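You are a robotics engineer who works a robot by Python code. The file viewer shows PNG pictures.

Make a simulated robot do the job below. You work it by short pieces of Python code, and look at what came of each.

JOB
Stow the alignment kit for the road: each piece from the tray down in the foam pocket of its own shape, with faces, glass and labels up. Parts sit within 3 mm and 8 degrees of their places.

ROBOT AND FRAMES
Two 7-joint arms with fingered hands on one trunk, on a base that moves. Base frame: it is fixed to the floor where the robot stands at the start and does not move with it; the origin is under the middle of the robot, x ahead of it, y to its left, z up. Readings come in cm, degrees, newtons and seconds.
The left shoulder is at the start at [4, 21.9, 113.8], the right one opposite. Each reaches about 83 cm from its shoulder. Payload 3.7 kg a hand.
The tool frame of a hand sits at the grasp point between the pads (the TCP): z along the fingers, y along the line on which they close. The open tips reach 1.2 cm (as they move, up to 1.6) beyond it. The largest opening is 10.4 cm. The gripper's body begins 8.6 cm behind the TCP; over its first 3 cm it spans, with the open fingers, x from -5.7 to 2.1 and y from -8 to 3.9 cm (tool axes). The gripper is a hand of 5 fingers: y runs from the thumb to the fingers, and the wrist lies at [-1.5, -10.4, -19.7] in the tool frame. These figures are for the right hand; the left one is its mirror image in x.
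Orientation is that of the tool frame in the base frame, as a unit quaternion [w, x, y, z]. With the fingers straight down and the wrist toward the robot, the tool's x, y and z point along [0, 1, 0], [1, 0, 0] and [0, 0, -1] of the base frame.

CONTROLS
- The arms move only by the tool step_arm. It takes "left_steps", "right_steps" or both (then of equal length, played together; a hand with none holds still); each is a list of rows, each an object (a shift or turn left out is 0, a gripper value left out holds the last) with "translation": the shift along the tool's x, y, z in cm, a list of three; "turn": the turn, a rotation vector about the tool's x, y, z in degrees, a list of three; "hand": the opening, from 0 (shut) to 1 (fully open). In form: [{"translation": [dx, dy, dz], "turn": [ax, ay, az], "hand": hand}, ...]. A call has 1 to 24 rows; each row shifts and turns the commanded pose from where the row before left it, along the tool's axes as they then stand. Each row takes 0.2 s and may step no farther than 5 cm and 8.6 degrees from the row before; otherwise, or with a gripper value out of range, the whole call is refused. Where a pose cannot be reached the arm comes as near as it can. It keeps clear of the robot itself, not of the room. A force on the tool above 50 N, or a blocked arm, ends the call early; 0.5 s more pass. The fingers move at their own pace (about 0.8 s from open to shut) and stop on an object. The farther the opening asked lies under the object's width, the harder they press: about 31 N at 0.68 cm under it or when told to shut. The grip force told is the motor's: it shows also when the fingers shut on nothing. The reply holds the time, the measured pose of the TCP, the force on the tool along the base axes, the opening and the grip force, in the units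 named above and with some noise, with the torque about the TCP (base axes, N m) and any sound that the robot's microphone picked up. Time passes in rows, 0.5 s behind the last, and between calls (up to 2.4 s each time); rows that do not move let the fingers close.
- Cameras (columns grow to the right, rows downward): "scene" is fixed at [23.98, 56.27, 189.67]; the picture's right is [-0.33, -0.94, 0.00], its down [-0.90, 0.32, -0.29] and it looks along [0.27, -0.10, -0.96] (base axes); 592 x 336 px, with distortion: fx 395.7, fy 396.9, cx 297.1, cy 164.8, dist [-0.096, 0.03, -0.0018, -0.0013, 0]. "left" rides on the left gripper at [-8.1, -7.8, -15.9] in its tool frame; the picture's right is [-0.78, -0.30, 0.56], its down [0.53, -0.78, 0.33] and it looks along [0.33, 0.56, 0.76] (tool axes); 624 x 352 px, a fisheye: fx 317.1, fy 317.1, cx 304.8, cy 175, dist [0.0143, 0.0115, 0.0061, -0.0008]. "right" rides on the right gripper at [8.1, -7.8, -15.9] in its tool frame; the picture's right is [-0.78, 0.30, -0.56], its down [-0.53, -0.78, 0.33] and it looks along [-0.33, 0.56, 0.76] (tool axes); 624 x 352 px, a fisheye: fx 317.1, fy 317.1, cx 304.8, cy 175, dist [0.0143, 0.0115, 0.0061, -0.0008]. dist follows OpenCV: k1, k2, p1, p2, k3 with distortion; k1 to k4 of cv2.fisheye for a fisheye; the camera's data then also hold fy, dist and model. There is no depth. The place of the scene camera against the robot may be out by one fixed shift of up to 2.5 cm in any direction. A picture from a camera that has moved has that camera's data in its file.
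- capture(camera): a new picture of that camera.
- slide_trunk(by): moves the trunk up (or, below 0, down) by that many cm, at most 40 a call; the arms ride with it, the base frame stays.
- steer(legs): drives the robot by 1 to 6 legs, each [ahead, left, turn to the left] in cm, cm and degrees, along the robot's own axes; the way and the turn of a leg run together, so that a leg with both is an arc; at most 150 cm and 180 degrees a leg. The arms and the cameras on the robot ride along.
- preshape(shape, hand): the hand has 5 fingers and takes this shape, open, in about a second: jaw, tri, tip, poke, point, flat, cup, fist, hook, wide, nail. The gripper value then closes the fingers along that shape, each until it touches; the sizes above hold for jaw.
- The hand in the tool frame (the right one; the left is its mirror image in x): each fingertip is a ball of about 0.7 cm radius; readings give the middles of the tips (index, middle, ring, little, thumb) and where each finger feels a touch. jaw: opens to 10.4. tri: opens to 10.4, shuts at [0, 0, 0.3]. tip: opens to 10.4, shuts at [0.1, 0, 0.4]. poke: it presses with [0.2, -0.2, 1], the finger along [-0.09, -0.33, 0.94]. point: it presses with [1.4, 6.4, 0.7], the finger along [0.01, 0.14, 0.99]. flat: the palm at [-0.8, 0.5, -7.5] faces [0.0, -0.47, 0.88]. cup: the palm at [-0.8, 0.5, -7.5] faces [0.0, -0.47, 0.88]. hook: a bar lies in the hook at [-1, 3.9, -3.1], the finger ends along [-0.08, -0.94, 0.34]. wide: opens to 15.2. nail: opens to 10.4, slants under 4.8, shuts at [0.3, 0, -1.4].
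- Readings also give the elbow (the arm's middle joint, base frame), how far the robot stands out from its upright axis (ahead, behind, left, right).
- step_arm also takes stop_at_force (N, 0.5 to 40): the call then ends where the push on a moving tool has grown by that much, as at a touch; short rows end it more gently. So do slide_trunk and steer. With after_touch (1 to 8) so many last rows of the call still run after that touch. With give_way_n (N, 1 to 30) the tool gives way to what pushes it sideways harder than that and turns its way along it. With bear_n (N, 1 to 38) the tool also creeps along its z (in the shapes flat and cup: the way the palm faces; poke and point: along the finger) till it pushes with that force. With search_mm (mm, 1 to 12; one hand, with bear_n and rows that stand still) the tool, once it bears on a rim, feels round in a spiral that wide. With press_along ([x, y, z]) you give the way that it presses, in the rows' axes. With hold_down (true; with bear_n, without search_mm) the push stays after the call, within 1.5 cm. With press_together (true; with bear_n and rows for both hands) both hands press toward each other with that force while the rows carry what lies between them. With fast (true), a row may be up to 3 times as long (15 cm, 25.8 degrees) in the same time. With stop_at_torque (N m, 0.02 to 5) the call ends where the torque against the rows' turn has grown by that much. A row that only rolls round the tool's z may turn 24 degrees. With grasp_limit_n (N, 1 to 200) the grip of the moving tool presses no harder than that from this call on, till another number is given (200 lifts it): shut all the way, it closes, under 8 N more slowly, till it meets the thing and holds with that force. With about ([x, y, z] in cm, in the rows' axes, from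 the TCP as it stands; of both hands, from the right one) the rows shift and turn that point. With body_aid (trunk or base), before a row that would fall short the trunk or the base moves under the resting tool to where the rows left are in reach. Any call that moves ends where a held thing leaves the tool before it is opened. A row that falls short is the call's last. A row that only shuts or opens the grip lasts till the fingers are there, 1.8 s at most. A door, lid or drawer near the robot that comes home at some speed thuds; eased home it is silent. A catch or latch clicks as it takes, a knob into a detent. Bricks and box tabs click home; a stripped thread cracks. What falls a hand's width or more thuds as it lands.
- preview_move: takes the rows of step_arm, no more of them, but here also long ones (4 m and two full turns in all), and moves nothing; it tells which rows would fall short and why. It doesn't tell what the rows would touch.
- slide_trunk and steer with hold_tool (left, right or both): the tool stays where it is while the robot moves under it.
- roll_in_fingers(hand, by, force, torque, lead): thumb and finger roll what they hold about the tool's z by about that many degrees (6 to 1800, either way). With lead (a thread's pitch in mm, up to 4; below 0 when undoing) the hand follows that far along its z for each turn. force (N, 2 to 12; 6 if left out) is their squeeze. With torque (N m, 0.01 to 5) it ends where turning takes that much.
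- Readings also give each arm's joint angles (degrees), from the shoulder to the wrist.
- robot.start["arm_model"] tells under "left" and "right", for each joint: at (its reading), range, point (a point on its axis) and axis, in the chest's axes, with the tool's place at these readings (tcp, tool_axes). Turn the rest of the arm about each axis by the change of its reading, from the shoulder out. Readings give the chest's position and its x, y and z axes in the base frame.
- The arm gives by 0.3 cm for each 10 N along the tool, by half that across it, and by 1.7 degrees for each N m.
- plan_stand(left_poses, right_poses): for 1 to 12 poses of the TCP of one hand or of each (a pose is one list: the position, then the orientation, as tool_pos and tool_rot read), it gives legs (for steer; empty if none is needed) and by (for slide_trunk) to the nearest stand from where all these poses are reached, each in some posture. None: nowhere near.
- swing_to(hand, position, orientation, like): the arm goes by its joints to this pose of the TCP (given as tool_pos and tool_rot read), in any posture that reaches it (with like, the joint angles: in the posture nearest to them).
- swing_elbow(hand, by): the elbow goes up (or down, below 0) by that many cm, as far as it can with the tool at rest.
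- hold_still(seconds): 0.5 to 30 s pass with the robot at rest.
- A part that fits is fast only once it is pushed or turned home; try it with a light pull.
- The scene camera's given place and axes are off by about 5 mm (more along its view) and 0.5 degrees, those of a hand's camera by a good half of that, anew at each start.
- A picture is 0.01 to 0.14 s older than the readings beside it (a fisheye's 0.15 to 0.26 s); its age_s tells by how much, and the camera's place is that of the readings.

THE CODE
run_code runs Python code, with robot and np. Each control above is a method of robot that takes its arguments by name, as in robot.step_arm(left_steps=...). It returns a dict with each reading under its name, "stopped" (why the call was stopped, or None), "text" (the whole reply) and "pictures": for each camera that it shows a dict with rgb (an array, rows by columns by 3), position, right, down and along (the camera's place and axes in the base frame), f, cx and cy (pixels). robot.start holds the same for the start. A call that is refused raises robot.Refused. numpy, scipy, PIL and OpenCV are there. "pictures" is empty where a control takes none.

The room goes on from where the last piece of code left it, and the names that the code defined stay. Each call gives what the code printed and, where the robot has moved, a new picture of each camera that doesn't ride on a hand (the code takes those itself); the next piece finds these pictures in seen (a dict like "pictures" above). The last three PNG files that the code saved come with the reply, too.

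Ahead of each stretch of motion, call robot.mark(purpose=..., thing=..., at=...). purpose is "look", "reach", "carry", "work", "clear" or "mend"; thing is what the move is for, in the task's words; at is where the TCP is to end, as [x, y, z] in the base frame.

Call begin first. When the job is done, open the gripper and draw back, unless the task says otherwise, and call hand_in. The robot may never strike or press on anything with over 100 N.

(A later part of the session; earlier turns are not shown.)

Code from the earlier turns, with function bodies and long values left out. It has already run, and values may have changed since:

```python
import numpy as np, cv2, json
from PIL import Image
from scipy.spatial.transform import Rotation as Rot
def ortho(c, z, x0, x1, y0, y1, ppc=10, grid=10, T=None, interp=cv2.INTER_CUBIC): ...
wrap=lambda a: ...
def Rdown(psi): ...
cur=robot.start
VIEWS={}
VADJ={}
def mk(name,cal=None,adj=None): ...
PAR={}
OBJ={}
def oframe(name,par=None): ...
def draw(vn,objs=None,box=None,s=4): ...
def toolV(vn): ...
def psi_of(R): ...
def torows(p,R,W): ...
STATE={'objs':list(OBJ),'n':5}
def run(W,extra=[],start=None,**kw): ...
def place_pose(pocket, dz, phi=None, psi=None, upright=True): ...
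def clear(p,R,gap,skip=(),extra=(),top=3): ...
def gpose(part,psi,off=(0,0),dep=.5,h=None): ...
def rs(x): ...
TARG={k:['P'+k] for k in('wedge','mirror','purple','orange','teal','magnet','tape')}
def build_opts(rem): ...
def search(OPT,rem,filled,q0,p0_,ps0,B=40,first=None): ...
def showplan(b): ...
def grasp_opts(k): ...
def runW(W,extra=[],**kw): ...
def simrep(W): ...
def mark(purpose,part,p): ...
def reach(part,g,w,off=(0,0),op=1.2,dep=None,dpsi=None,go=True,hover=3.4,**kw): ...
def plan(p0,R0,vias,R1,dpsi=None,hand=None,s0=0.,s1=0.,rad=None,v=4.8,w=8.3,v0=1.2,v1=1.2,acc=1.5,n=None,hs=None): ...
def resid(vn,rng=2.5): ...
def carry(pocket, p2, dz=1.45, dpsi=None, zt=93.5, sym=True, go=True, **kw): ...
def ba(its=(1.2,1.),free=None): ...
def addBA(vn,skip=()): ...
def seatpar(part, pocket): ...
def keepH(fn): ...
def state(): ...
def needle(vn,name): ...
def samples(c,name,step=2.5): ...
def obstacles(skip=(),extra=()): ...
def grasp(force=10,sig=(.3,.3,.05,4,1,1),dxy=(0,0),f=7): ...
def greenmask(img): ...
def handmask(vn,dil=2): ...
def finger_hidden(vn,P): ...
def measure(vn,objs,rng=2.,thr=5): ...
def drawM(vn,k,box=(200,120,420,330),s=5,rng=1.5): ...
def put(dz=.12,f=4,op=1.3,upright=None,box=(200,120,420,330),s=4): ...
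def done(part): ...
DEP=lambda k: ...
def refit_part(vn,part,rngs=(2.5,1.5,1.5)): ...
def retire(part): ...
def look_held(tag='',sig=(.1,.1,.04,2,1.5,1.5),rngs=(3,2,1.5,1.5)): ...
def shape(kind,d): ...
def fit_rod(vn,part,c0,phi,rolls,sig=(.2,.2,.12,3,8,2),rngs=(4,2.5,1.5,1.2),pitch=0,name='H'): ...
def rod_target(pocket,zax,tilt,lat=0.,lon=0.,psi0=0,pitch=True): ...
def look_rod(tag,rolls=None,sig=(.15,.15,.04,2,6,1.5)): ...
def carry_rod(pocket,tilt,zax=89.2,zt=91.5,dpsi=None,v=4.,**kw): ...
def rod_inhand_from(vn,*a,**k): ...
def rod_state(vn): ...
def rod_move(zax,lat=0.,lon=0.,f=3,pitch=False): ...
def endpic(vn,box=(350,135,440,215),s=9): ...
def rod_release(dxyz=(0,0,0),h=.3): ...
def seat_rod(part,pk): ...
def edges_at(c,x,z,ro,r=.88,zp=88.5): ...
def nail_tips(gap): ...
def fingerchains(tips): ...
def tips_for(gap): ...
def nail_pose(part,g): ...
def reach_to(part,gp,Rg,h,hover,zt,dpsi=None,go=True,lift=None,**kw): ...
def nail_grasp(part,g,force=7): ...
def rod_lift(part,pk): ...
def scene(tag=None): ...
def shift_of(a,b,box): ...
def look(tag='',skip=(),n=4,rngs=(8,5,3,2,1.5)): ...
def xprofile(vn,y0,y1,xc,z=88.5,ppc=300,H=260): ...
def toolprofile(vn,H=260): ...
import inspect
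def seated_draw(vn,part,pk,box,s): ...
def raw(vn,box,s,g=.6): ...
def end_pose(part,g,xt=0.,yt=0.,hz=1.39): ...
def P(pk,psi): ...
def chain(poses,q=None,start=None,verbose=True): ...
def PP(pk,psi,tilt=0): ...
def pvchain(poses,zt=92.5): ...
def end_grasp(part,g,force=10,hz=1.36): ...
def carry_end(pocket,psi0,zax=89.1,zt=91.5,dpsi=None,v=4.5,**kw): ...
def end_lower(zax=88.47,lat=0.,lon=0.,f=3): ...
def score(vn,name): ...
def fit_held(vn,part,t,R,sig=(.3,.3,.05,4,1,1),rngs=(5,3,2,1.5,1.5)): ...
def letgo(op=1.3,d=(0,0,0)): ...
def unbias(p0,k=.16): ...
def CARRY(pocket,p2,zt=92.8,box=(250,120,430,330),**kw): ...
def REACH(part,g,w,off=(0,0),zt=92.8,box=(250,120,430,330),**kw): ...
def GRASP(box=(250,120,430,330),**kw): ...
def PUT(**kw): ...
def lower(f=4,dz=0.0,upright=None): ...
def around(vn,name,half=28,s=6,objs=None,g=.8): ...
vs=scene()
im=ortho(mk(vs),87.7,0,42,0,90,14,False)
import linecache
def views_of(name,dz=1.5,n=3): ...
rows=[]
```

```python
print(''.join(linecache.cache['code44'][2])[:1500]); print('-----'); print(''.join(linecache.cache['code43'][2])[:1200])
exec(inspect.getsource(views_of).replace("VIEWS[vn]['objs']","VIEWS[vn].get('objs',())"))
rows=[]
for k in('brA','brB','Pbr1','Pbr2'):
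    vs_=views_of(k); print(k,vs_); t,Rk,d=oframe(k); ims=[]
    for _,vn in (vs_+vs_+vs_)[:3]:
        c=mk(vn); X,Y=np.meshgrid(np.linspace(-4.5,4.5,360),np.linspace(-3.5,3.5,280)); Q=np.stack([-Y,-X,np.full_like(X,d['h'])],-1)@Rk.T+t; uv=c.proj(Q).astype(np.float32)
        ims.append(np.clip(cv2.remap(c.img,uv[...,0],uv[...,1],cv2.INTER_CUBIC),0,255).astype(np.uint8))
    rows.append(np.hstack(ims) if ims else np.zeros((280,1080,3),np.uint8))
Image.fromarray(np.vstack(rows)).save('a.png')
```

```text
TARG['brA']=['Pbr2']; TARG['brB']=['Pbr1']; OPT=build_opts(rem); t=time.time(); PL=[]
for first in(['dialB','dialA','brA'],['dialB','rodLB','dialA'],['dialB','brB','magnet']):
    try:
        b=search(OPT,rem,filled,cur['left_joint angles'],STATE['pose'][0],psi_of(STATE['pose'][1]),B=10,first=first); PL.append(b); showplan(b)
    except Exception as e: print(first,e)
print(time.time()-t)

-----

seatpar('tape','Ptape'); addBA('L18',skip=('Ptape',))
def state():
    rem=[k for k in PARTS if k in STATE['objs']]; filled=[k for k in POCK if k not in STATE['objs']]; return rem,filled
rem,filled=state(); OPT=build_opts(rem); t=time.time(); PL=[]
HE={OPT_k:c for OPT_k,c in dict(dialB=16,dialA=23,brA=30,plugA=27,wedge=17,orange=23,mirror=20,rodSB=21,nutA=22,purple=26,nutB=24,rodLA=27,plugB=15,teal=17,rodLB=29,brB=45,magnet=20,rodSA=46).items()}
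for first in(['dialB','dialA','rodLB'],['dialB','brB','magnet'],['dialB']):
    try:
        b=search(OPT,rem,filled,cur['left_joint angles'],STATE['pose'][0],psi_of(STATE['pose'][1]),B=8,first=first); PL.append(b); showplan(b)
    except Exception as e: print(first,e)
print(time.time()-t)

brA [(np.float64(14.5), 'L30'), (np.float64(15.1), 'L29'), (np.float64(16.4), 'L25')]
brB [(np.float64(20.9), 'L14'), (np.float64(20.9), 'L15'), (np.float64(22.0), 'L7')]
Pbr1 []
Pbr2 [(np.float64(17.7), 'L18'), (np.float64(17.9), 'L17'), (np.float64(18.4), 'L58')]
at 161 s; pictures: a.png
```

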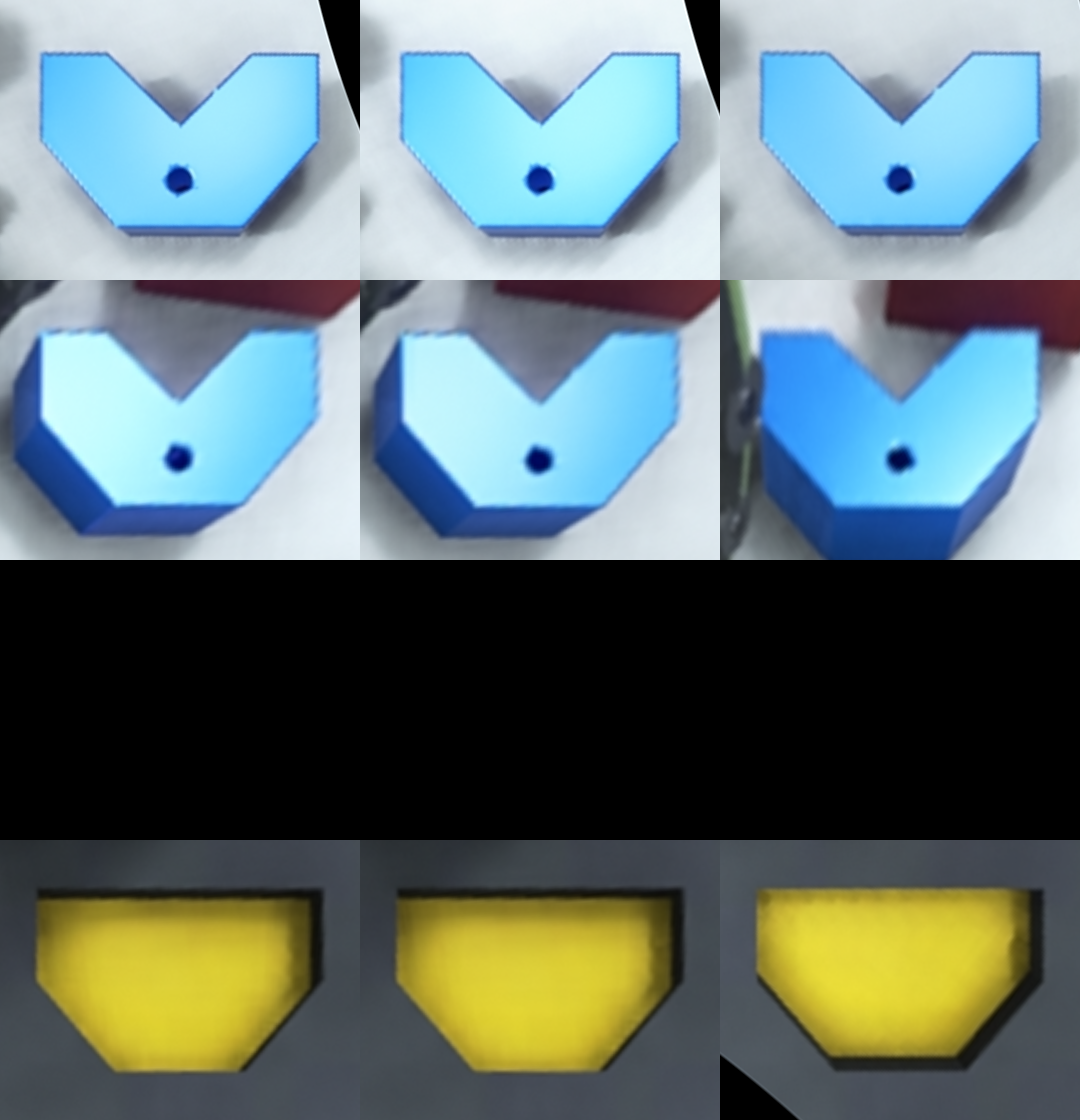

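```python
rem,filled=state(); rem=[k for k in rem if k!='rodSA']; PL=[]
for ta,tb in((['Pbr1'],['Pbr2']),(['Pbr2'],['Pbr1'])):
    TARG['brA']=ta; TARG['brB']=tb
    OPT=[o for o in build_opts(rem) if o['cl'].get('rodSA',9)>.35 and o['w']<6.5 and not(o['k'].startswith('plug') and o['w']>4)]
    for first in(['plugB'],['plugB','teal'],):
        try: b=search(OPT,rem,filled,cur['left_joint angles'],STATE['pose'][0],psi_of(STATE['pose'][1]),B=10,first=first); showplan(b)
        except Exception as e: print(ta,first,'failed',e)
```

```text
cost 297.121442641589
plugB   g -90 psi    11 -> Pplug2       0 sw -10 marg  27  12 cost  23 clr 0.63 9 [  93   64 -120   93   47  -54   89] [ 100  116 -127  136   31  -55   67]
brB     g   0 psi    -2 -> Pbr2        -0 sw   0 marg  12  15 cost  19 clr 0.38 0.35 [  93   70 -124  127   30  -67  102] [ 101  131 -120  125   50  -44   36]
magnet  g -90 psi   -11 -> Pmagnet      0 sw   0 marg  15  27 cost  17 clr 9 9 [  94   64 -121  113   39  -56   88] [ 109  118 -116   71  100  -44  -26]
purple  g   0 psi    29 -> Ppurple     -0 sw   0 marg  22  22 cost  30 clr 9 9 [  90    4 -117   72   68  -87  130] [ 104  121 -118  100   72  -39   13]
wedge   g -90 psi   -26 -> Pwedge      -0 sw   0 marg  25  24 cost  15 clr 9 9 [  91   61 -118   96   52  -37   60] [ 100   93 -123   81   78  -32   24]
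teal    g   0 psi    -6 -> Pteal       -0 sw   0 marg  25  16 cost  15 clr 9 0.41 [  94   75 -122  109   41  -48   79] [ 108  131 -112   80   97  -46  -29]
mirror  g -90 psi   -91 -> Pmirror    -90 sw   0 marg  16  27 cost  24 clr 9 9 [  85   43 -111   62  137  -47  -70] [ 100  109 -119   71  130  -81 -110]
plugA   g -90 psi    -7 -> Pplug1      90 sw   0 marg  27  22 cost  34 clr 9 0.22 [  83   12 -107   50   59  -56   75] [  91   99 -114   90   54  -82  117]
brA     g 180 psi    56 -> Pbr1        -0 sw   0 marg  -1   0 cost  91 clr 9 0.54 [  83   29 -110  115   70 -109  173] [  94   98 -123   53  132  -35  -39]
nutA    g  30 psi   -53 -> Phex2      -60 sw   0 marg  30  26 cost  29 clr 9 9 [  84   39 -107  101   49  -44   55] [ 104  116 -118   66  129  -73  -94]
cost 291.66876084521107
plugB   g -90 psi    11 -> Pplug2       0 sw -10 marg  27  12 cost  23 clr 0.63 9 [  93   64 -120   93   47  -54   89] [ 100  116 -127  136   31  -55   67]
teal    g   0 psi    -6 -> Pteal       -0 sw   0 marg  12  16 cost  16 clr 9 9 [  94   75 -122  109   41  -48   79] [ 108  131 -112   80   98  -46  -29]
magnet  g   0 psi    79 -> Pmagnet     90 sw   0 marg  14  14 cost  24 clr 9 9 [  94   36 -120   87   80  -96  157] [ 108  104 -124   80   51  -79  103]
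brB     g   0 psi    -2 -> Pbr2        -0 sw   0 marg  19  15 cost  19 clr 9 0.35 [  94   69 -126  127   30  -67  103] [ 103  131 -121  125   50  -45   35]
wedge   g -90 psi   -26 -> Pwedge      -0 sw   0 marg  15  23 cost  14 clr 9 9 [  92   61 -120   96   52  -36   60] [ 102   93 -124   81   78  -33   24]
purple  g   0 psi    29 -> Ppurple     -0 sw   0 marg  25  22 cost  26 clr 9 9 [  90    4 -117   72   68  -86  130] [ 104  121 -118  100   72  -40   12]
mirror  g -90 psi   -91 -> Pmirror    -90 sw   0 marg  25  28 cost  22 clr 9 9 [  85   44 -110   62  136  -47  -69] [  98  108 -118   71  131  -80 -111]
plugA   g -90 psi    -7 -> Pplug1      90 sw   0 marg  28  22 cost  34 clr 9 0.22 [  82   12 -105   50   57  -57   75] [  89   98 -112   90   55  -82  118]
brA     g 180 psi    56 -> Pbr1        -0 sw   0 marg   0   0 cost  85 clr 9 0.54 [  82   29 -108  115   69 -110  172] [  92   98 -121   53  133  -35  -39]
nutA    g  90 psi     7 -> Phex2      -60 sw   0 marg  24  17 cost  29 clr 9 9 [  82   23 -105   97   45  -87  115] [  97  114 -117   66  136  -70  -97]
cost 250.69298520494104
plugB   g -90 psi    11 -> Pplug1      90 sw -10 marg  27  23 cost  25 clr 0.63 9 [  93   64 -120   93   47  -54   89] [ 102   99 -123   90   53  -84  116]
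teal    g  90 psi    84 -> Pteal       -0 sw   0 marg  14  14 cost  18 clr 9 9 [  92   48 -119   85   74  -94  150] [ 103  129 -113   80  102  -43  -30]
brB     g 180 psi  -182 -> Pbr1        -0 sw   0 marg  17  20 cost  44 clr 9 0.54 [  90   49 -117   77  124  -90 -136] [  95   98 -123   53  131  -35  -39]
plugA   g -90 psi    -7 -> Pplug2       0 sw   0 marg  28  12 cost  29 clr 9 9 [  83   12 -106   50   58  -57   75] [  87  113 -119  136   29  -51   74]
magnet  g -90 psi   -11 -> Pmagnet      0 sw   0 marg  12  28 cost  18 clr 9 9 [  85   66 -110  113   38  -59   84] [  98  116 -115   71  110  -38  -29]
wedge   g -90 psi   -26 -> Pwedge      -0 sw   0 marg  30  38 cost  18 clr 9 9 [  82   63 -105   96   52  -41   54] [  85   93 -109   81   79  -32   24]
purple  g   0 psi    29 -> Ppurple     -0 sw   0 marg  16  16 cost  26 clr 9 9 [  81    7 -103   72   55  -95  125] [  83  116 -110  100   77  -28   18]
mirror  g -90 psi   -91 -> Pmirror    -90 sw   0 marg  28  23 cost  22 clr 9 9 [ 77  45 -95  62 123 -52 -64] [  78  106 -109   71  141  -75 -116]
brA     g   0 psi  -124 -> Pbr2        -0 sw   0 marg  26  18 cost  27 clr 9 0.35 [ 75  60 -97 109 110 -51 -63] [  88  127 -116  125   47  -37   46]
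nutA    g  30 psi   -53 -> Phex2      -60 sw   0 marg  15  26 cost  24 clr 9 9 [  84   39 -108  101   49  -43   55] [ 105  116 -118   66  128  -73  -94]
cost 255.39672806986053
plugB   g -90 psi    11 -> Pplug2       0 sw -10 marg  27  12 cost  23 clr 0.63 9 [  93   64 -120   93   47  -54   89] [ 100  116 -127  136   31  -55   67]
teal    g   0 psi    -6 -> Pteal       -0 sw   0 marg  12  16 cost  16 clr 9 9 [  94   75 -122  109   41  -48   79] [ 108  131 -112   80   98  -46  -29]
nutA    g  90 psi     7 -> Phex2      -60 sw   0 marg  14  17 cost  29 clr 9 9 [  94   19 -121   97   55  -77  123] [ 113  118 -118   66  121  -77  -91]
brB     g 180 psi  -182 -> Pbr1        -0 sw   0 marg  21  20 cost  37 clr 9 0.54 [  92   48 -120   77  126  -88 -137] [ 101   99 -127   53  128  -36  -37]
magnet  g -90 psi   -11 -> Pmagnet      0 sw   0 marg  27  28 cost  21 clr 9 9 [  89   65 -114  113   39  -58   86] [ 102  117 -116   71  106  -40  -28]
wedge   g -90 psi   -26 -> Pwedge      -0 sw   0 marg  29  33 cost  18 clr 9 9 [  85   62 -110   96   52  -39   56] [  91   93 -114   81   78  -32   24]
purple  g -90 psi   -61 -> Ppurple    -90 sw   0 marg  35  18 cost  26 clr 9 9 [  86   30 -110   89   62  -36   41] [  91   91 -122   51  146  -82 -118]
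brA     g   0 psi  -124 -> Pbr2        -0 sw   0 marg  24  13 cost  28 clr 9 0.35 [  89   58 -115  109  118  -44  -67] [ 108  134 -122  125   51  -49   30]
mirror  g -90 psi   -91 -> Pmirror    -90 sw   0 marg  13  27 cost  23 clr 9 9 [  85   43 -111   62  137  -47  -70] [ 100  109 -119   71  130  -81 -110]
plugA   g -90 psi    -7 -> Pplug1      90 sw   0 marg  27  22 cost  34 clr 9 0.22 [  83   11 -107   50   59  -56   75] [  91   99 -114   90   54  -82  117]
at 161 s; pictures: none, as the robot has not moved
```

```python
def GP(part,g,off=(0,0),dep=.5): p,R=gpose(part,PAR[part+'.phi']+g,off,dep); return (part,p,R,None)
def PQ(pk,psi): return (pk,oframe(pk)[0]+[0,0,2.1],Rdown(psi),None)
pvchain([GP('brB',0,(-.35,0)),PQ('Pbr2',0),GP('brA',180,(-.75,0)),PQ('Pbr1',0)],zt=92.5)
pvchain([GP('plugB',-90,(-.6,0)),PQ('Pplug1',-90),GP('teal',-90),PQ('Pteal',0),GP('brB',0,(-.35,0)),PQ('Pbr2',0),GP('magnet',-90)],zt=92.8)
def travel_pose():
    vn=STATE['last']; keep=VADJ[vn].copy(); t,_=toolV(vn); VADJ[vn][3:]=.3*keep[3:]; _,R=toolV(vn); VADJ[vn]=keep; STATE['pose']=(t,R)
def CARRY(pocket,p2,zt=92.8,box=(250,120,430,330),dz=1.9,**kw):
    travel_pose(); p0=STATE['pose'][0].copy(); vn=carry(pocket,p2,zt=zt,dz=dz,**kw)
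    if vn: addBA(vn); unbias(p0,.12); Image.fromarray(np.hstack([draw(vn,['H',pocket],box,4),raw(vn,box,4,.8)])).save('a.png')
    return vn
def REACH(part,g,w,off=(0,0),zt=92.8,box=(250,120,430,330),**kw):
    travel_pose(); p0=STATE['pose'][0].copy(); vn=reach(part,g,w,off,zt=zt,**kw)
    if vn: addBA(vn); unbias(p0,.12); Image.fromarray(np.hstack([drawM(vn,part,box,4),raw(vn,box,4,1.)])).save('a.png')
    return vn
def stage(dz=1.1,upright=False):
    pl=STATE['pl']; pocket=pl['pocket']; p,R=STATE['pose']; tg,Rt=place_pose(pocket,dz,pl['phi'],upright=upright); tg[2]=min(tg[2],p[2])
    print('stage shift',tg-p,'turn',Rot.from_matrix(Rt@R.T).as_rotvec(degrees=True))
    r=run([(np.r_[tg[:2],p[2]+(tg[2]-p[2])*u],Rt,None) for u in(.55,1)],extra=[{}],stop_at_force=4)
    vn=look_held('just over '+pocket); print('  off pocket',oframe('H')[0]-oframe(pocket)[0],'dphi %.1f'%wrap(PAR['H.phi']-pl['phi'])); return vn
def put(dz=.12,f=4,op=1.3,upright=None,box=(250,120,430,330),s=4):
    vn=lower(f=f,dz=dz,upright=upright); im1=drawM(vn,'H',box,s); off=oframe('H')[0]-oframe(STATE['pl']['pocket'])[0]; part=STATE['part']
    ok=(not cur['stopped'] or off[2]<.55) and np.hypot(*off[:2])<.22 and off[2]<max(.55,STATE['drop']+.12) and abs(PAR['H.rx'])<5 and abs(PAR['H.ry'])<5
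    if not ok: print('NOT released'); Image.fromarray(np.hstack([im1,raw(vn,box,s,.8)])).save('a.png'); return None
    vn=letgo(op); Image.fromarray(np.hstack([im1,drawM(vn,'s_'+part,box,s)])).save('a.png'); return vn
def PUT(upright=False,**kw):
    stage(upright=upright); return put(upright=upright,**kw)
vn=REACH('plugB',-90,2.06,(-.6,0),dep=.45)
```

```text
left hand would fall short: row 8, 9, 10 (row 8: joint 4 at its end (1 is at the shoulder); short by 27.1 cm and 40.0 degrees; another posture of the arm reaches the last pose; with body_aid the robot looks for a place from which the rows are in reach)
    ['over brA', 'brA', 'up brA']
every row is in reach
rows 10 psi 10.6 clear [('rim', 0.38), ('teal', 0.66), ('bin', 1.33)]
sim: min margin 31 (joint 6) end [ 26.  50. -22.  93.  25. -79.  54.]
preview 11 every row is in reach
t 163.9 stopped None tcp [35.46 40.17 90.94] F [-0.1, 0.9, 0.0] gap 3.34 grip 0.0 q [31.5, 54.5, -26.7, 96.4, 29.7, -81.5, 56.8]
L65 over plugB fit 512 0.45 adj [-0.21 -0.03 -0.13 -0.18 -0.2  -0.  ] tcp [35.31 40.24 90.8 ] psi 10.74 tilt [0.35 0.01]
refit plugB 79 0.17 [-0.    0.01 -0.28]
tips [[-0.94, 2.33, 0.43], [0.81, 2.38, 0.41], [2.47, -0.77, -5.49], [3.62, -0.79, -6.18], [-0.02, -2.52, 0.29]]
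at 164 s; pictures: scene, a.png
```

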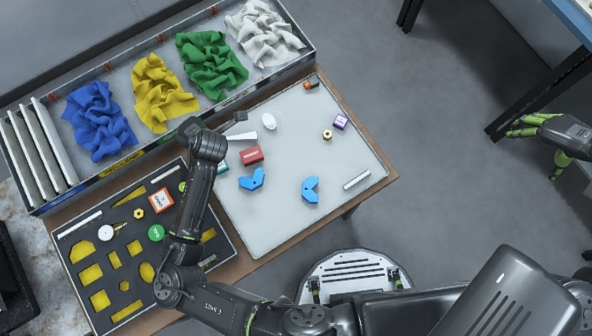

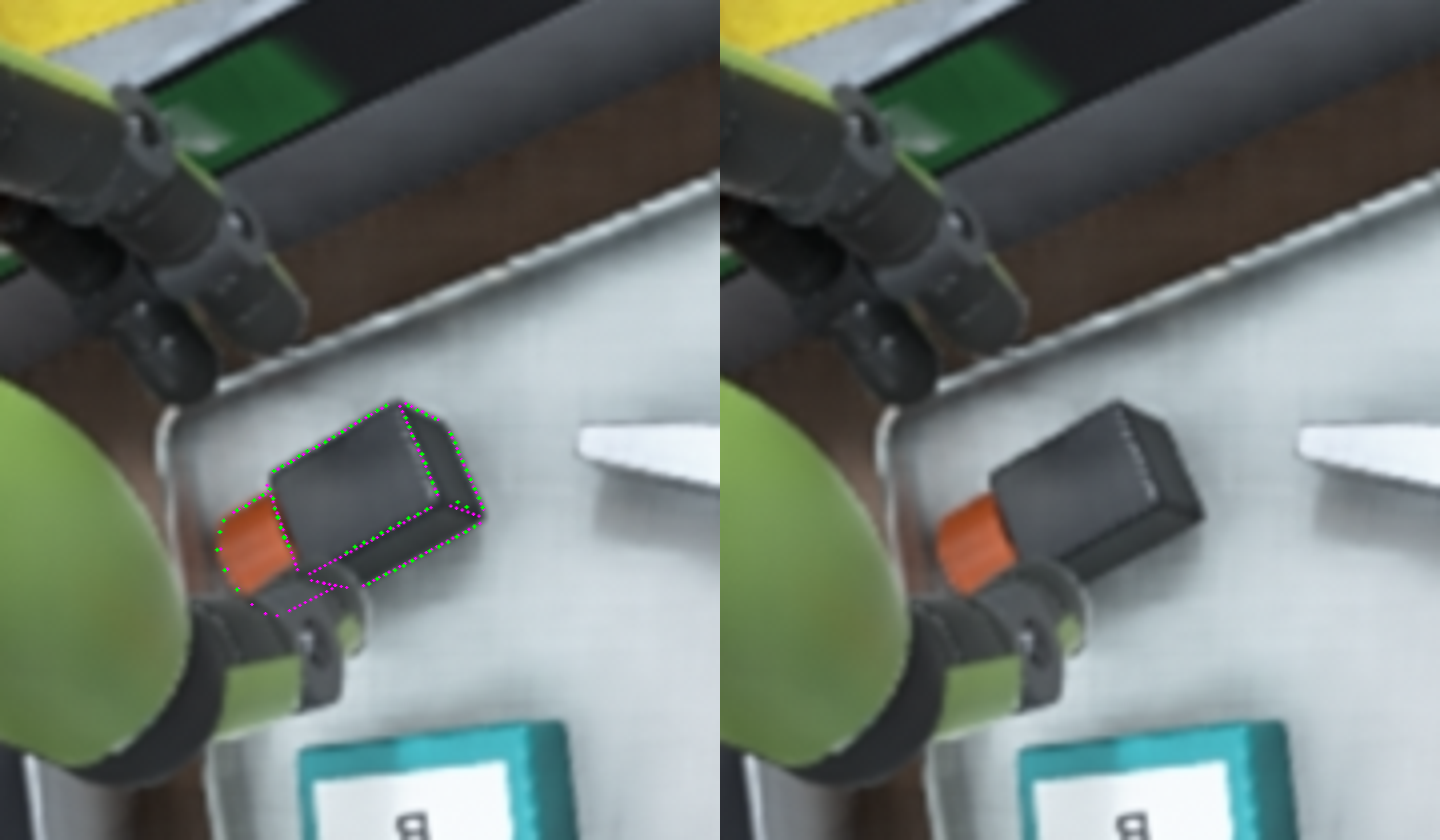

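```python
vn=GRASP(); print(oframe('plugB')[2])
```

```text
correction [ 0.1  -0.14 -3.26] -0.4 to [35.38 40.22 87.54]
t 167.2 stopped None tcp [35.57 40.02 87.52] F [0.4, -0.2, 0.4] gap 1.51 grip 10.0 q [28.9, 53.0, -27.5, 93.9, 27.4, -77.2, 57.3]
    left_mean force : [-0.26, -0.09, 0.27]
    left_touch : [[-0.88, 0.98, 0.4], [0.82, 0.94, 0.39], None, None, [0.02, -1.31, 0.27]]
    right_mean force : [-0.38, 0.34, -0.12]
tips [[-0.91, 1.42, 0.52], [0.82, 1.39, 0.41], [2.5, -0.82, -6.1], [3.5, -0.83, -6.76], [-0.09, -1.75, 0.33]]
L66 gripped plugB fit 467 0.35 adj [-0.12  0.08 -0.03 -0.05 -0.17 -0.06] tcp [35.43 40.18 87.61] psi 10.20 tilt [0.35 0.04]
held plugB 66 0.21 pose [35.1  40.71 85.52] phi 98.9 rx 0.1 ry -0.3 moved [-0.17 -0.1  -0.  ] dphi -1.5 in tool [ 0.58 -0.25  2.09] scores [(31, np.float64(-1.5)), (31, np.float64(-1.4)), (31, np.float64(-1.3)), (31, np.float64(-1.3)), (31, np.float64(-1.2)), (30, np.float64(-1.0))]
{'x': np.float64(35.26781836580451), 'y': np.float64(40.8101792804608), 'phi': np.float64(100.35778700056512), 'z': np.float64(85.521156888981), 'l': np.float64(4.253889028445966), 'lb': np.float64(2.9201239186597476), 'w': np.float64(2.0564910458088237), 'h': np.float64(2.088213497271895), 'r': np.float64(1.0759494753824586)}
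at 167 s; pictures: scene, a.png
```

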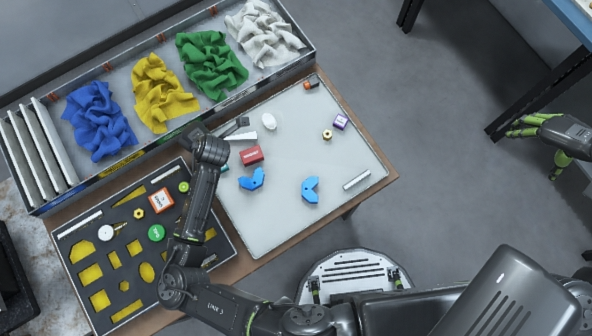

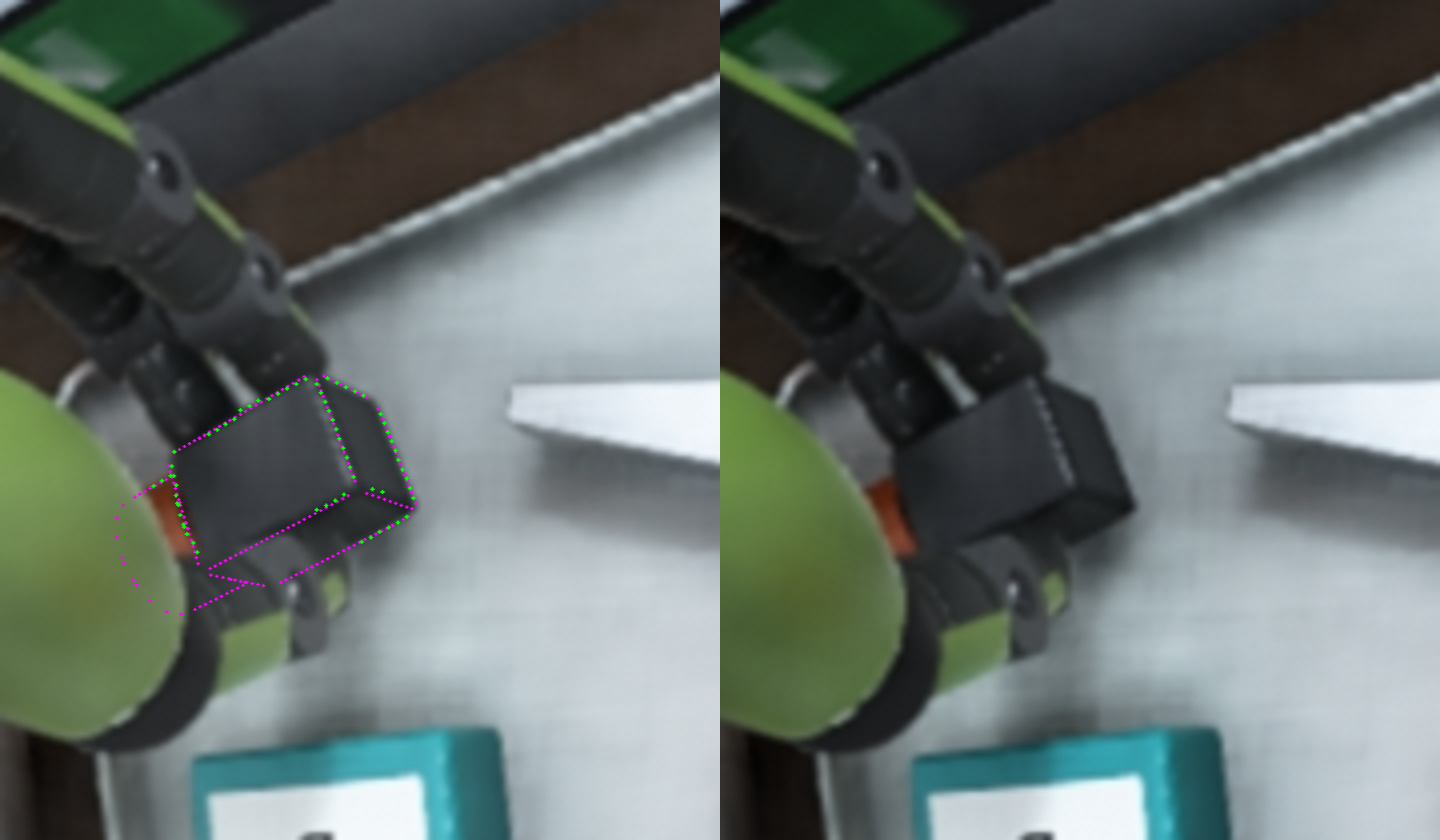

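```python
rows=[]
for k in('Pplug1','Pplug2'):
    vs_=views_of(k,.8,4); print(k,vs_); t,Rk,d=oframe(k); ims=[]
    for _,vn in (vs_*4)[:3]:
        c=mk(vn); X,Y=np.meshgrid(np.linspace(-3,3,480),np.linspace(-1.8,1.8,288)); Q=np.stack([X,-Y,np.full_like(X,d['h'])],-1)@Rk.T+t; uv=c.proj(Q).astype(np.float32)
        im=np.clip((np.maximum(cv2.remap(c.img,uv[...,0],uv[...,1],cv2.INTER_CUBIC),0)/255)**.7*255,0,255).astype(np.uint8).copy()
        for sx in(-1,1):
            for sy in(-1,1): cv2.circle(im,(int(240+sx*d['l']*40),int(144+sy*d['w']*40)),2,(255,0,255),-1)
        ims.append(im)
    rows.append(np.hstack(ims) if ims else np.zeros((288,1440,3),np.uint8))
Image.fromarray(np.vstack(rows)).save('a.png')
```

```text
Pplug1 []
Pplug2 [(np.float64(19.8), 'L33'), (np.float64(20.0), 'L34'), (np.float64(20.1), 'L32'), (np.float64(22.1), 'L18')]
at 167 s; pictures: a.png
```

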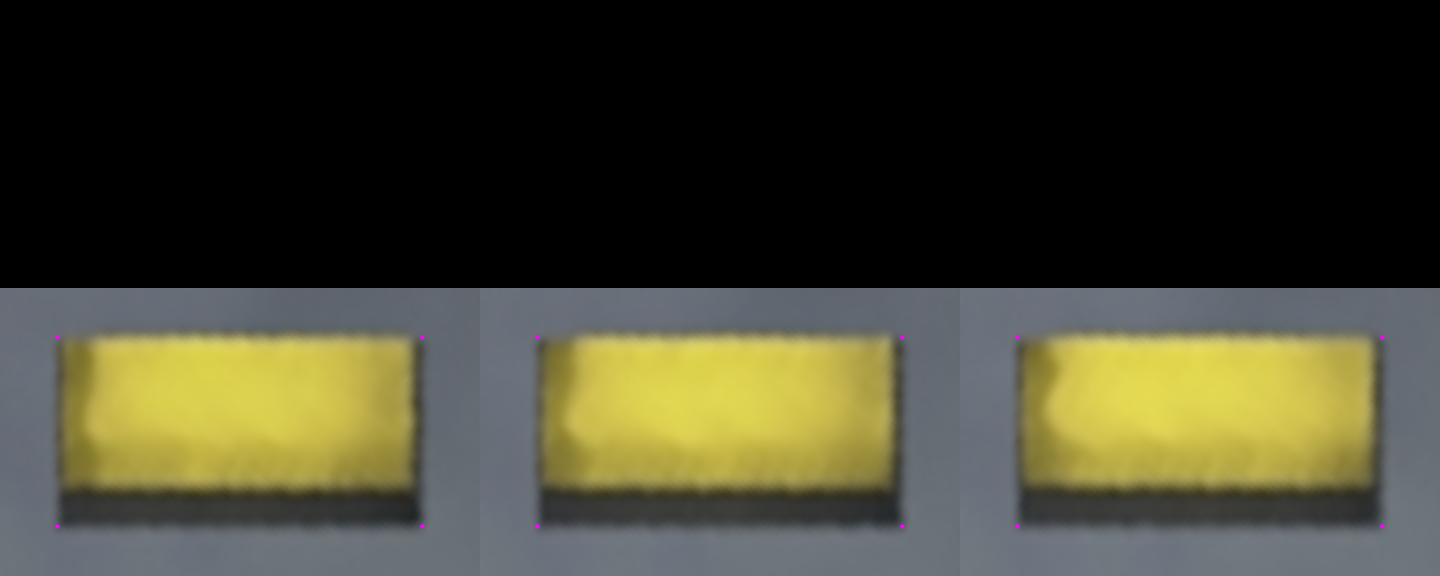

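```python
ih0=STATE['inhand']; vn=CARRY('Pplug1',-90); print(cur['left_fingertips'])
```

```text
rows 17 psi -88.8 clear [('s_dialA', 3.98), ('s_tape', 6.61), ('s_nutB', 8.08)]
sim: min margin 10 (joint 5) end [  31.   86.  -58.   32.  143.  -94. -125.]
preview 17 every row is in reach
t 171.6 stopped None tcp [20.31 75.19 90.98] F [-0.3, 0.5, -0.3] gap 1.59 grip 10.4 q [35.2, 87.6, -62.9, 33.9, 143.8, -93.9, -123.6]
    left_touch : [[-0.88, 0.96, 0.4], [0.98, 0.92, 0.4], None, None, [0.15, -1.3, 0.31]]
L67 over Pplug1 fit 1437 0.27 adj [ 0.08  0.11 -0.07 -0.07  0.11  0.  ] tcp [20.34 75.25 90.99] psi -88.76 tilt [-0.56 -0.38]
held plugB 59 0.2 pose [20.91 75.54 88.89] phi 0.1 rx -1.2 ry 2.2 moved [ 0.02  0.05 -0.01] dphi 0.1 in tool [ 0.6 -0.3  2.1] scores [(30, np.float64(0.1)), (30, np.float64(0.2)), (30, np.float64(0.2)), (29, np.float64(0.2))]
  part at [20.91 75.54 88.89] phi 0.1
  off pocket [ 0.04 -0.    1.87] dphi 0.2
[[-0.91, 1.4, 0.4], [0.95, 1.43, 0.44], [2.48, -0.52, -6.48], [3.75, -0.59, -6.92], [0.12, -1.75, 0.29]]
at 172 s; pictures: scene, a.png
```

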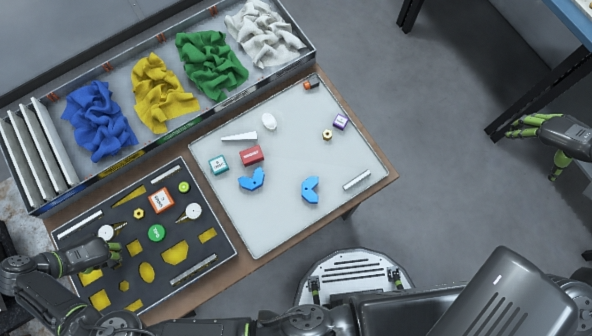

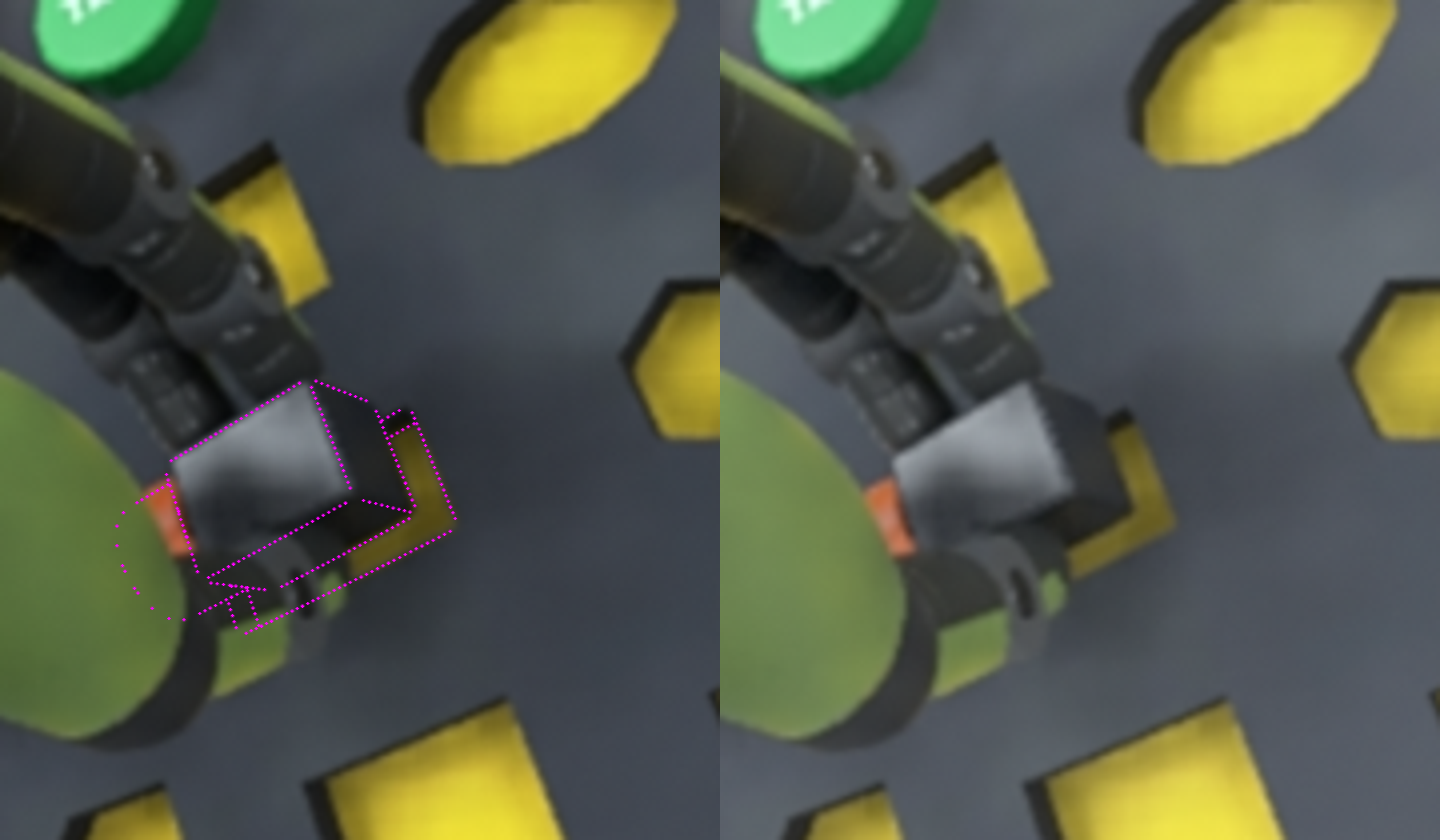

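```python
vn=PUT()
```

```text
stage shift [-0.11  0.1  -0.78] turn [ 0.37 -0.54 -0.15]
t 172.5 stopped None tcp [20.3  75.23 90.37] F [0.0, 0.3, -1.0] gap 1.59 grip 10.2 q [33.6, 87.9, -63.8, 34.8, 146.0, -91.8, -124.9]
    left_touch : [[-0.81, 0.9, 0.41], [0.82, 0.91, 0.38], None, None, [0.12, -1.28, 0.34]]
L68 just over Pplug1 fit 1418 0.25 adj [ 0.12  0.05  0.02 -0.14  0.03 -0.11] tcp [20.28 75.23 90.33] psi -88.76 tilt [0.23 0.02]
held plugB 59 0.17 pose [20.86 75.54 88.23] phi -0.3 rx -1.1 ry 2.4 moved [-0.02 -0.01 -0.  ] dphi -0.4 in tool [ 0.58 -0.29  2.1 ] scores [(32, np.float64(-0.4)), (32, np.float64(-0.4)), (32, np.float64(-0.4)), (32, np.float64(-0.4))]
  part at [20.86 75.54 88.23] phi -0.3
  off pocket [-0.01 -0.01  1.21] dphi -0.3
shift [ 0.02  0.01 -1.09] turn [-0.02  0.24  0.26] to z 89.24, left over floor 0.12
t 174.2 stopped None tcp [20.35 75.31 89.17] F [-1.0, -0.3, 0.3] gap 1.59 grip 9.9 q [33.6, 85.8, -63.5, 32.3, 144.8, -92.2, -125.4]
    left_touch : [[-0.77, 0.92, 0.42], [0.9, 0.89, 0.42], None, None, [-0.05, -1.31, 0.3]]
L69 down in Pplug1 fit 1394 0.23 adj [ 0.07  0.1  -0.01 -0.14  0.09 -0.05] tcp [20.31 75.22 89.22] psi -88.74 tilt [-0.29  0.2 ]
held plugB 38 0.11 pose [20.87 75.52 87.12] phi -0.5 rx -1.0 ry 2.9 moved [-0.   -0.01 -0.  ] dphi -0.2 in tool [ 0.58 -0.28  2.1 ] scores [(24, np.float64(-0.2)), (24, np.float64(-0.2)), (24, np.float64(-0.2)), (24, np.float64(-0.2))]
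  part at [20.87 75.52 87.12] phi -0.5
  off pocket [-0.01 -0.02  0.09] dphi -0.4
t 175.7 stopped None tcp [20.38 75.32 89.18] F [0.7, 0.2, 0.1] gap 3.44 grip 0.0 q [33.7, 85.9, -63.5, 32.4, 144.8, -92.2, -125.4]
    left_mean force : [-0.09, 0.14, -0.02]
    right_mean force : [0.23, -0.12, 0.11]
tips [[-0.93, 2.34, 0.4], [0.83, 2.45, 0.43], [2.49, -0.59, -5.51], [3.54, -0.91, -6.32], [0.02, -2.58, 0.31]]
L70 seated plugB fit 1353 0.23 adj [ 0.08  0.1  -0.   -0.12  0.07 -0.07] tcp [20.35 75.23 89.23] psi -88.75 tilt [-0.26  0.24]
SEAT plugB 60 0.3 offset [ 0.06 -0.09 -0.08] dphi -0.9 rx -0.2 ry 2.7 sd [0.09 0.08 0.12 1.01 1.54 1.19]
at 176 s; pictures: scene, a.png
```

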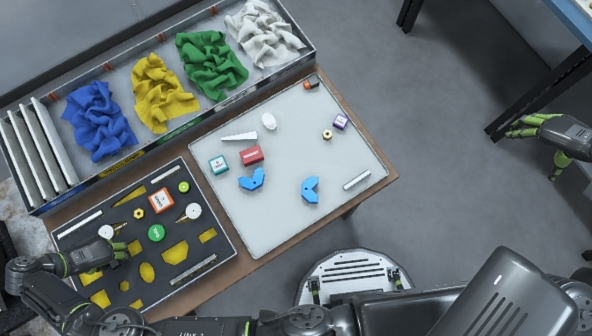

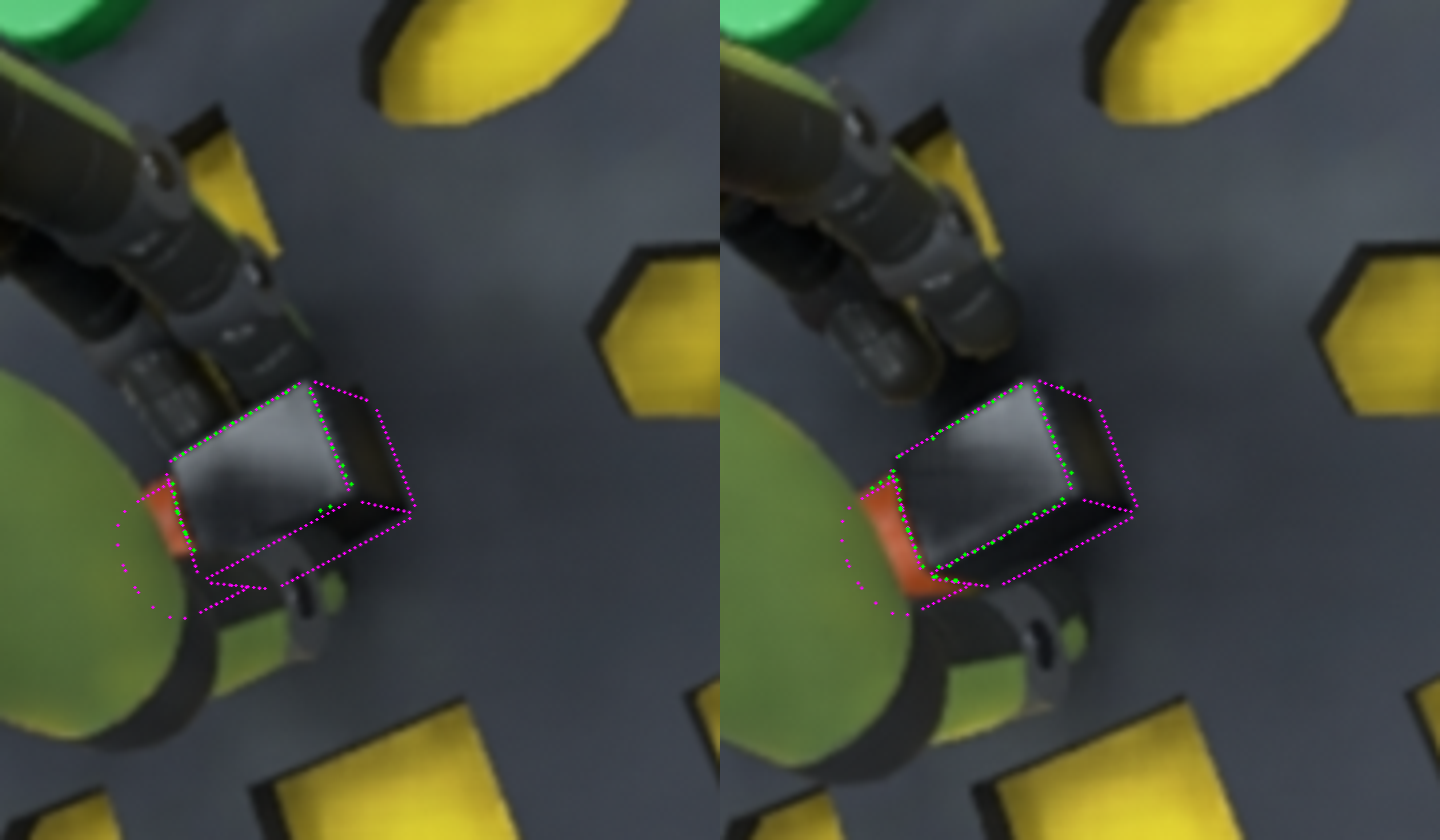

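```python
done('plugB')
def pvpath(items):
    p,R=STATE['pose']; W=[(np.r_[p[:2],92.8],R,None)]+[(np.array(x,float),Rdown(ps),None) for x,ps in items]
    r=robot.preview_move(left_steps=torows(p,R,W[:24])); print(r['text'].split('\n')[0][:250])
bA=GP('brA',180,(-.75,0))[1]; bB=GP('brB',180,(-.75,0))[1]; P1=PQ('Pbr1',0)[1]; P2=PQ('Pbr2',0)[1]; up=lambda p:np.r_[p[:2],92.8]
pvpath([(up(bB),-182),(bB,-182),(up(bB),-182),(up((bB+P1)/2),-91),(up(P1),0),(P1,0),(up(P1),0)])
pvpath([(up(P2),0),((24,40,92.8),10),((18,27,92.8),40),(up(bA),56),(bA,56),(up(bA),56),((22,38,92.8),35),(up(P1),0),(P1,0)])
bA0=GP('brA',0,(-.35,0))[1]
pvpath([(up(bA0),-124),(bA0,-124),(up(bA0),-124),(up(P2),0),(P2,0)])
print('brB 180',clear(*GP('brB',180,(-.75,0))[1:3],2.9+1.2,['brB']),'brB 0',clear(*GP('brB',0,(-.35,0))[1:3],3.7+1.2,['brB']))
```

```text
every row is in reach
every row is in reach
every row is in reach
brB 180 [('magnet', 0.87), ('teal', 4.5), ('wedge', 8.2)] brB 0 [('magnet', 0.38), ('teal', 3.57), ('wedge', 7.41)]
at 176 s; pictures: scene
```

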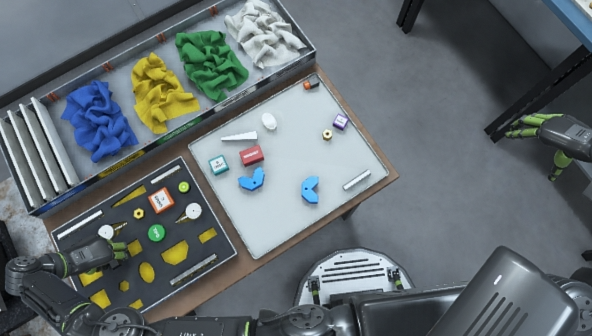

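```python
vn=REACH('teal',-90,4.18)
```

```text
rows 12 psi -96.1 clear [('rim', 0.39), ('magnet', 1.48), ('wedge', 3.92)]
sim: min margin 19 (joint 5) end [ 48.  66. -54.  72. 112. -70. -77.]
preview 13 every row is in reach
t 179.1 stopped None tcp [28.91 40.16 90.96] F [-0.8, 0.0, -0.6] gap 5.31 grip 0.0 q [49.6, 67.7, -52.8, 75.2, 111.6, -72.3, -73.5]
L71 over teal fit 639 0.25 adj [ 0.17 -0.07 -0.   -0.04  0.2   0.01] tcp [28.88 40.02 90.91] psi -95.89 tilt [-0.12  0.14]
refit teal 174 0.25 [-0.01 -0.    0.05]
tips [[-0.86, 3.36, 0.46], [0.78, 3.39, 0.4], [2.47, -0.72, -5.57], [3.6, -0.87, -6.09], [-0.06, -3.5, 0.32]]
at 179 s; pictures: scene, a.png
```

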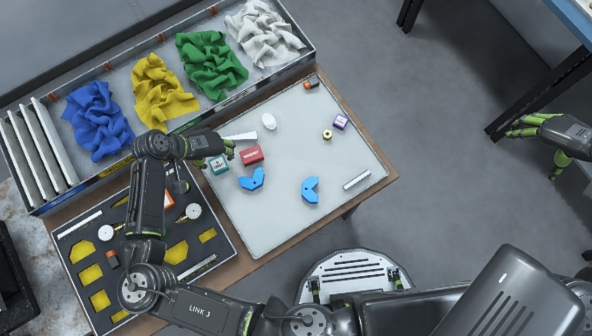

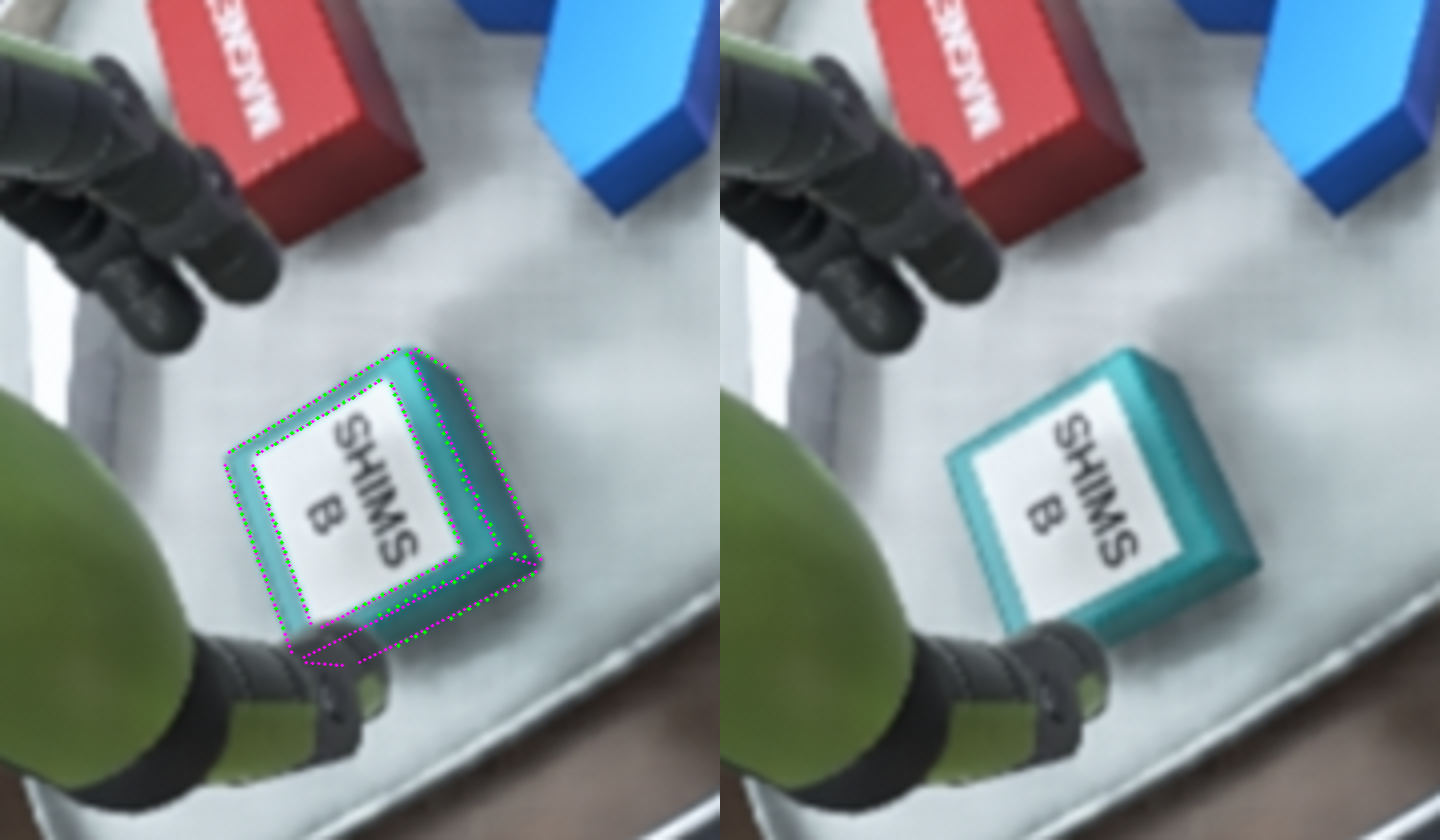

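```python
def gripped(w,tol=.75):
    T=cur.get('left_touch') or [None]*5; ok=not cur['stopped'] and T[4] is not None and T[0] is not None and T[1] is not None and abs(cur['left_finger_gap']-w+.35)<tol
    print('grip ok' if ok else 'GRIP DOUBTFUL'); return ok
import shutil
vn=GRASP(); shutil.copy('a.png','b.png')
if gripped(4.18): vn=CARRY('Pteal',0)
```

```text
correction [ 0.01  0.08 -3.37] -0.2 to [28.86 40.22 87.54]
t 182.5 stopped None tcp [28.89 40.38 87.57] F [0.0, 0.4, 0.6] gap 3.74 grip 9.6 q [46.2, 65.8, -52.8, 72.3, 111.8, -69.7, -77.9]
    left_mean force : [0.15, 0.19, -0.34]
    left_touch : [[-0.75, 2.03, 0.45], [0.82, 2.03, 0.37], None, None, [-0.06, -2.24, 0.33]]
    right_mean force : [0.11, 0.06, 0.1]
tips [[-0.81, 2.53, 0.38], [0.94, 2.58, 0.36], [2.56, -0.71, -6.2], [3.62, -0.8, -6.86], [0.05, -2.79, 0.29]]
L72 gripped teal fit 589 0.23 adj [ 0.06 -0.05 -0.1   0.01  0.11 -0.06] tcp [28.85 40.29 87.58] psi -96.38 tilt [ 0.3 -0.1]
held teal 167 0.16 pose [28.91 40.41 85.5 ] phi -6.1 rx 0.7 ry 1.0 moved [ 0.06  0.19 -0.02] dphi -0.1 in tool [ 0.04 -0.13  2.08] scores [(99, np.float64(-0.1)), (98, np.float64(-0.2)), (81, np.float64(-0.4)), (74, np.float64(0.3)), (73, np.float64(0.3)), (53, np.float64(1.6))]
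grip ok
rows 17 psi -0.3 clear [('s_plugB', 5.12), ('bin', 9), ('rim', 9)]
sim: min margin 0 (joint 5) end [  58.  120. -107.   81.  164.  -22.  -65.]
preview 17 every row is in reach
t 187.1 stopped None tcp [13.65 83.21 91.12] F [-1.3, 0.0, -1.4] gap 3.63 grip 10.0 q [68.9, 123.1, -108.2, 82.2, 140.9, -26.0, -47.7]
    left_touch : [[-0.85, 2.04, 0.43], [0.89, 2.03, 0.41], None, None, [0.09, -2.26, 0.29]]
L73 over Pteal fit 1011 0.21 adj [-0.16 -0.15 -0.03  0.11  0.29 -0.03] tcp [13.54 83.32 91.11] psi -0.29 tilt [-0.54  0.03]
held teal 153 0.18 pose [13.35 83.42 89.04] phi 89.1 rx 1.1 ry 0.3 moved [-0.04  0.05  0.  ] dphi -0.9 in tool [ 0.1  -0.17  2.07] scores [(86, np.float64(-0.9)), (86, np.float64(-0.9)), (86, np.float64(-0.9)), (86, np.float64(-0.9))]
  part at [13.35 83.42 89.03] phi 89.1
  off pocket [-0.36  0.22  2.01] dphi -0.9
at 187 s; pictures: scene, b.png, a.png
```

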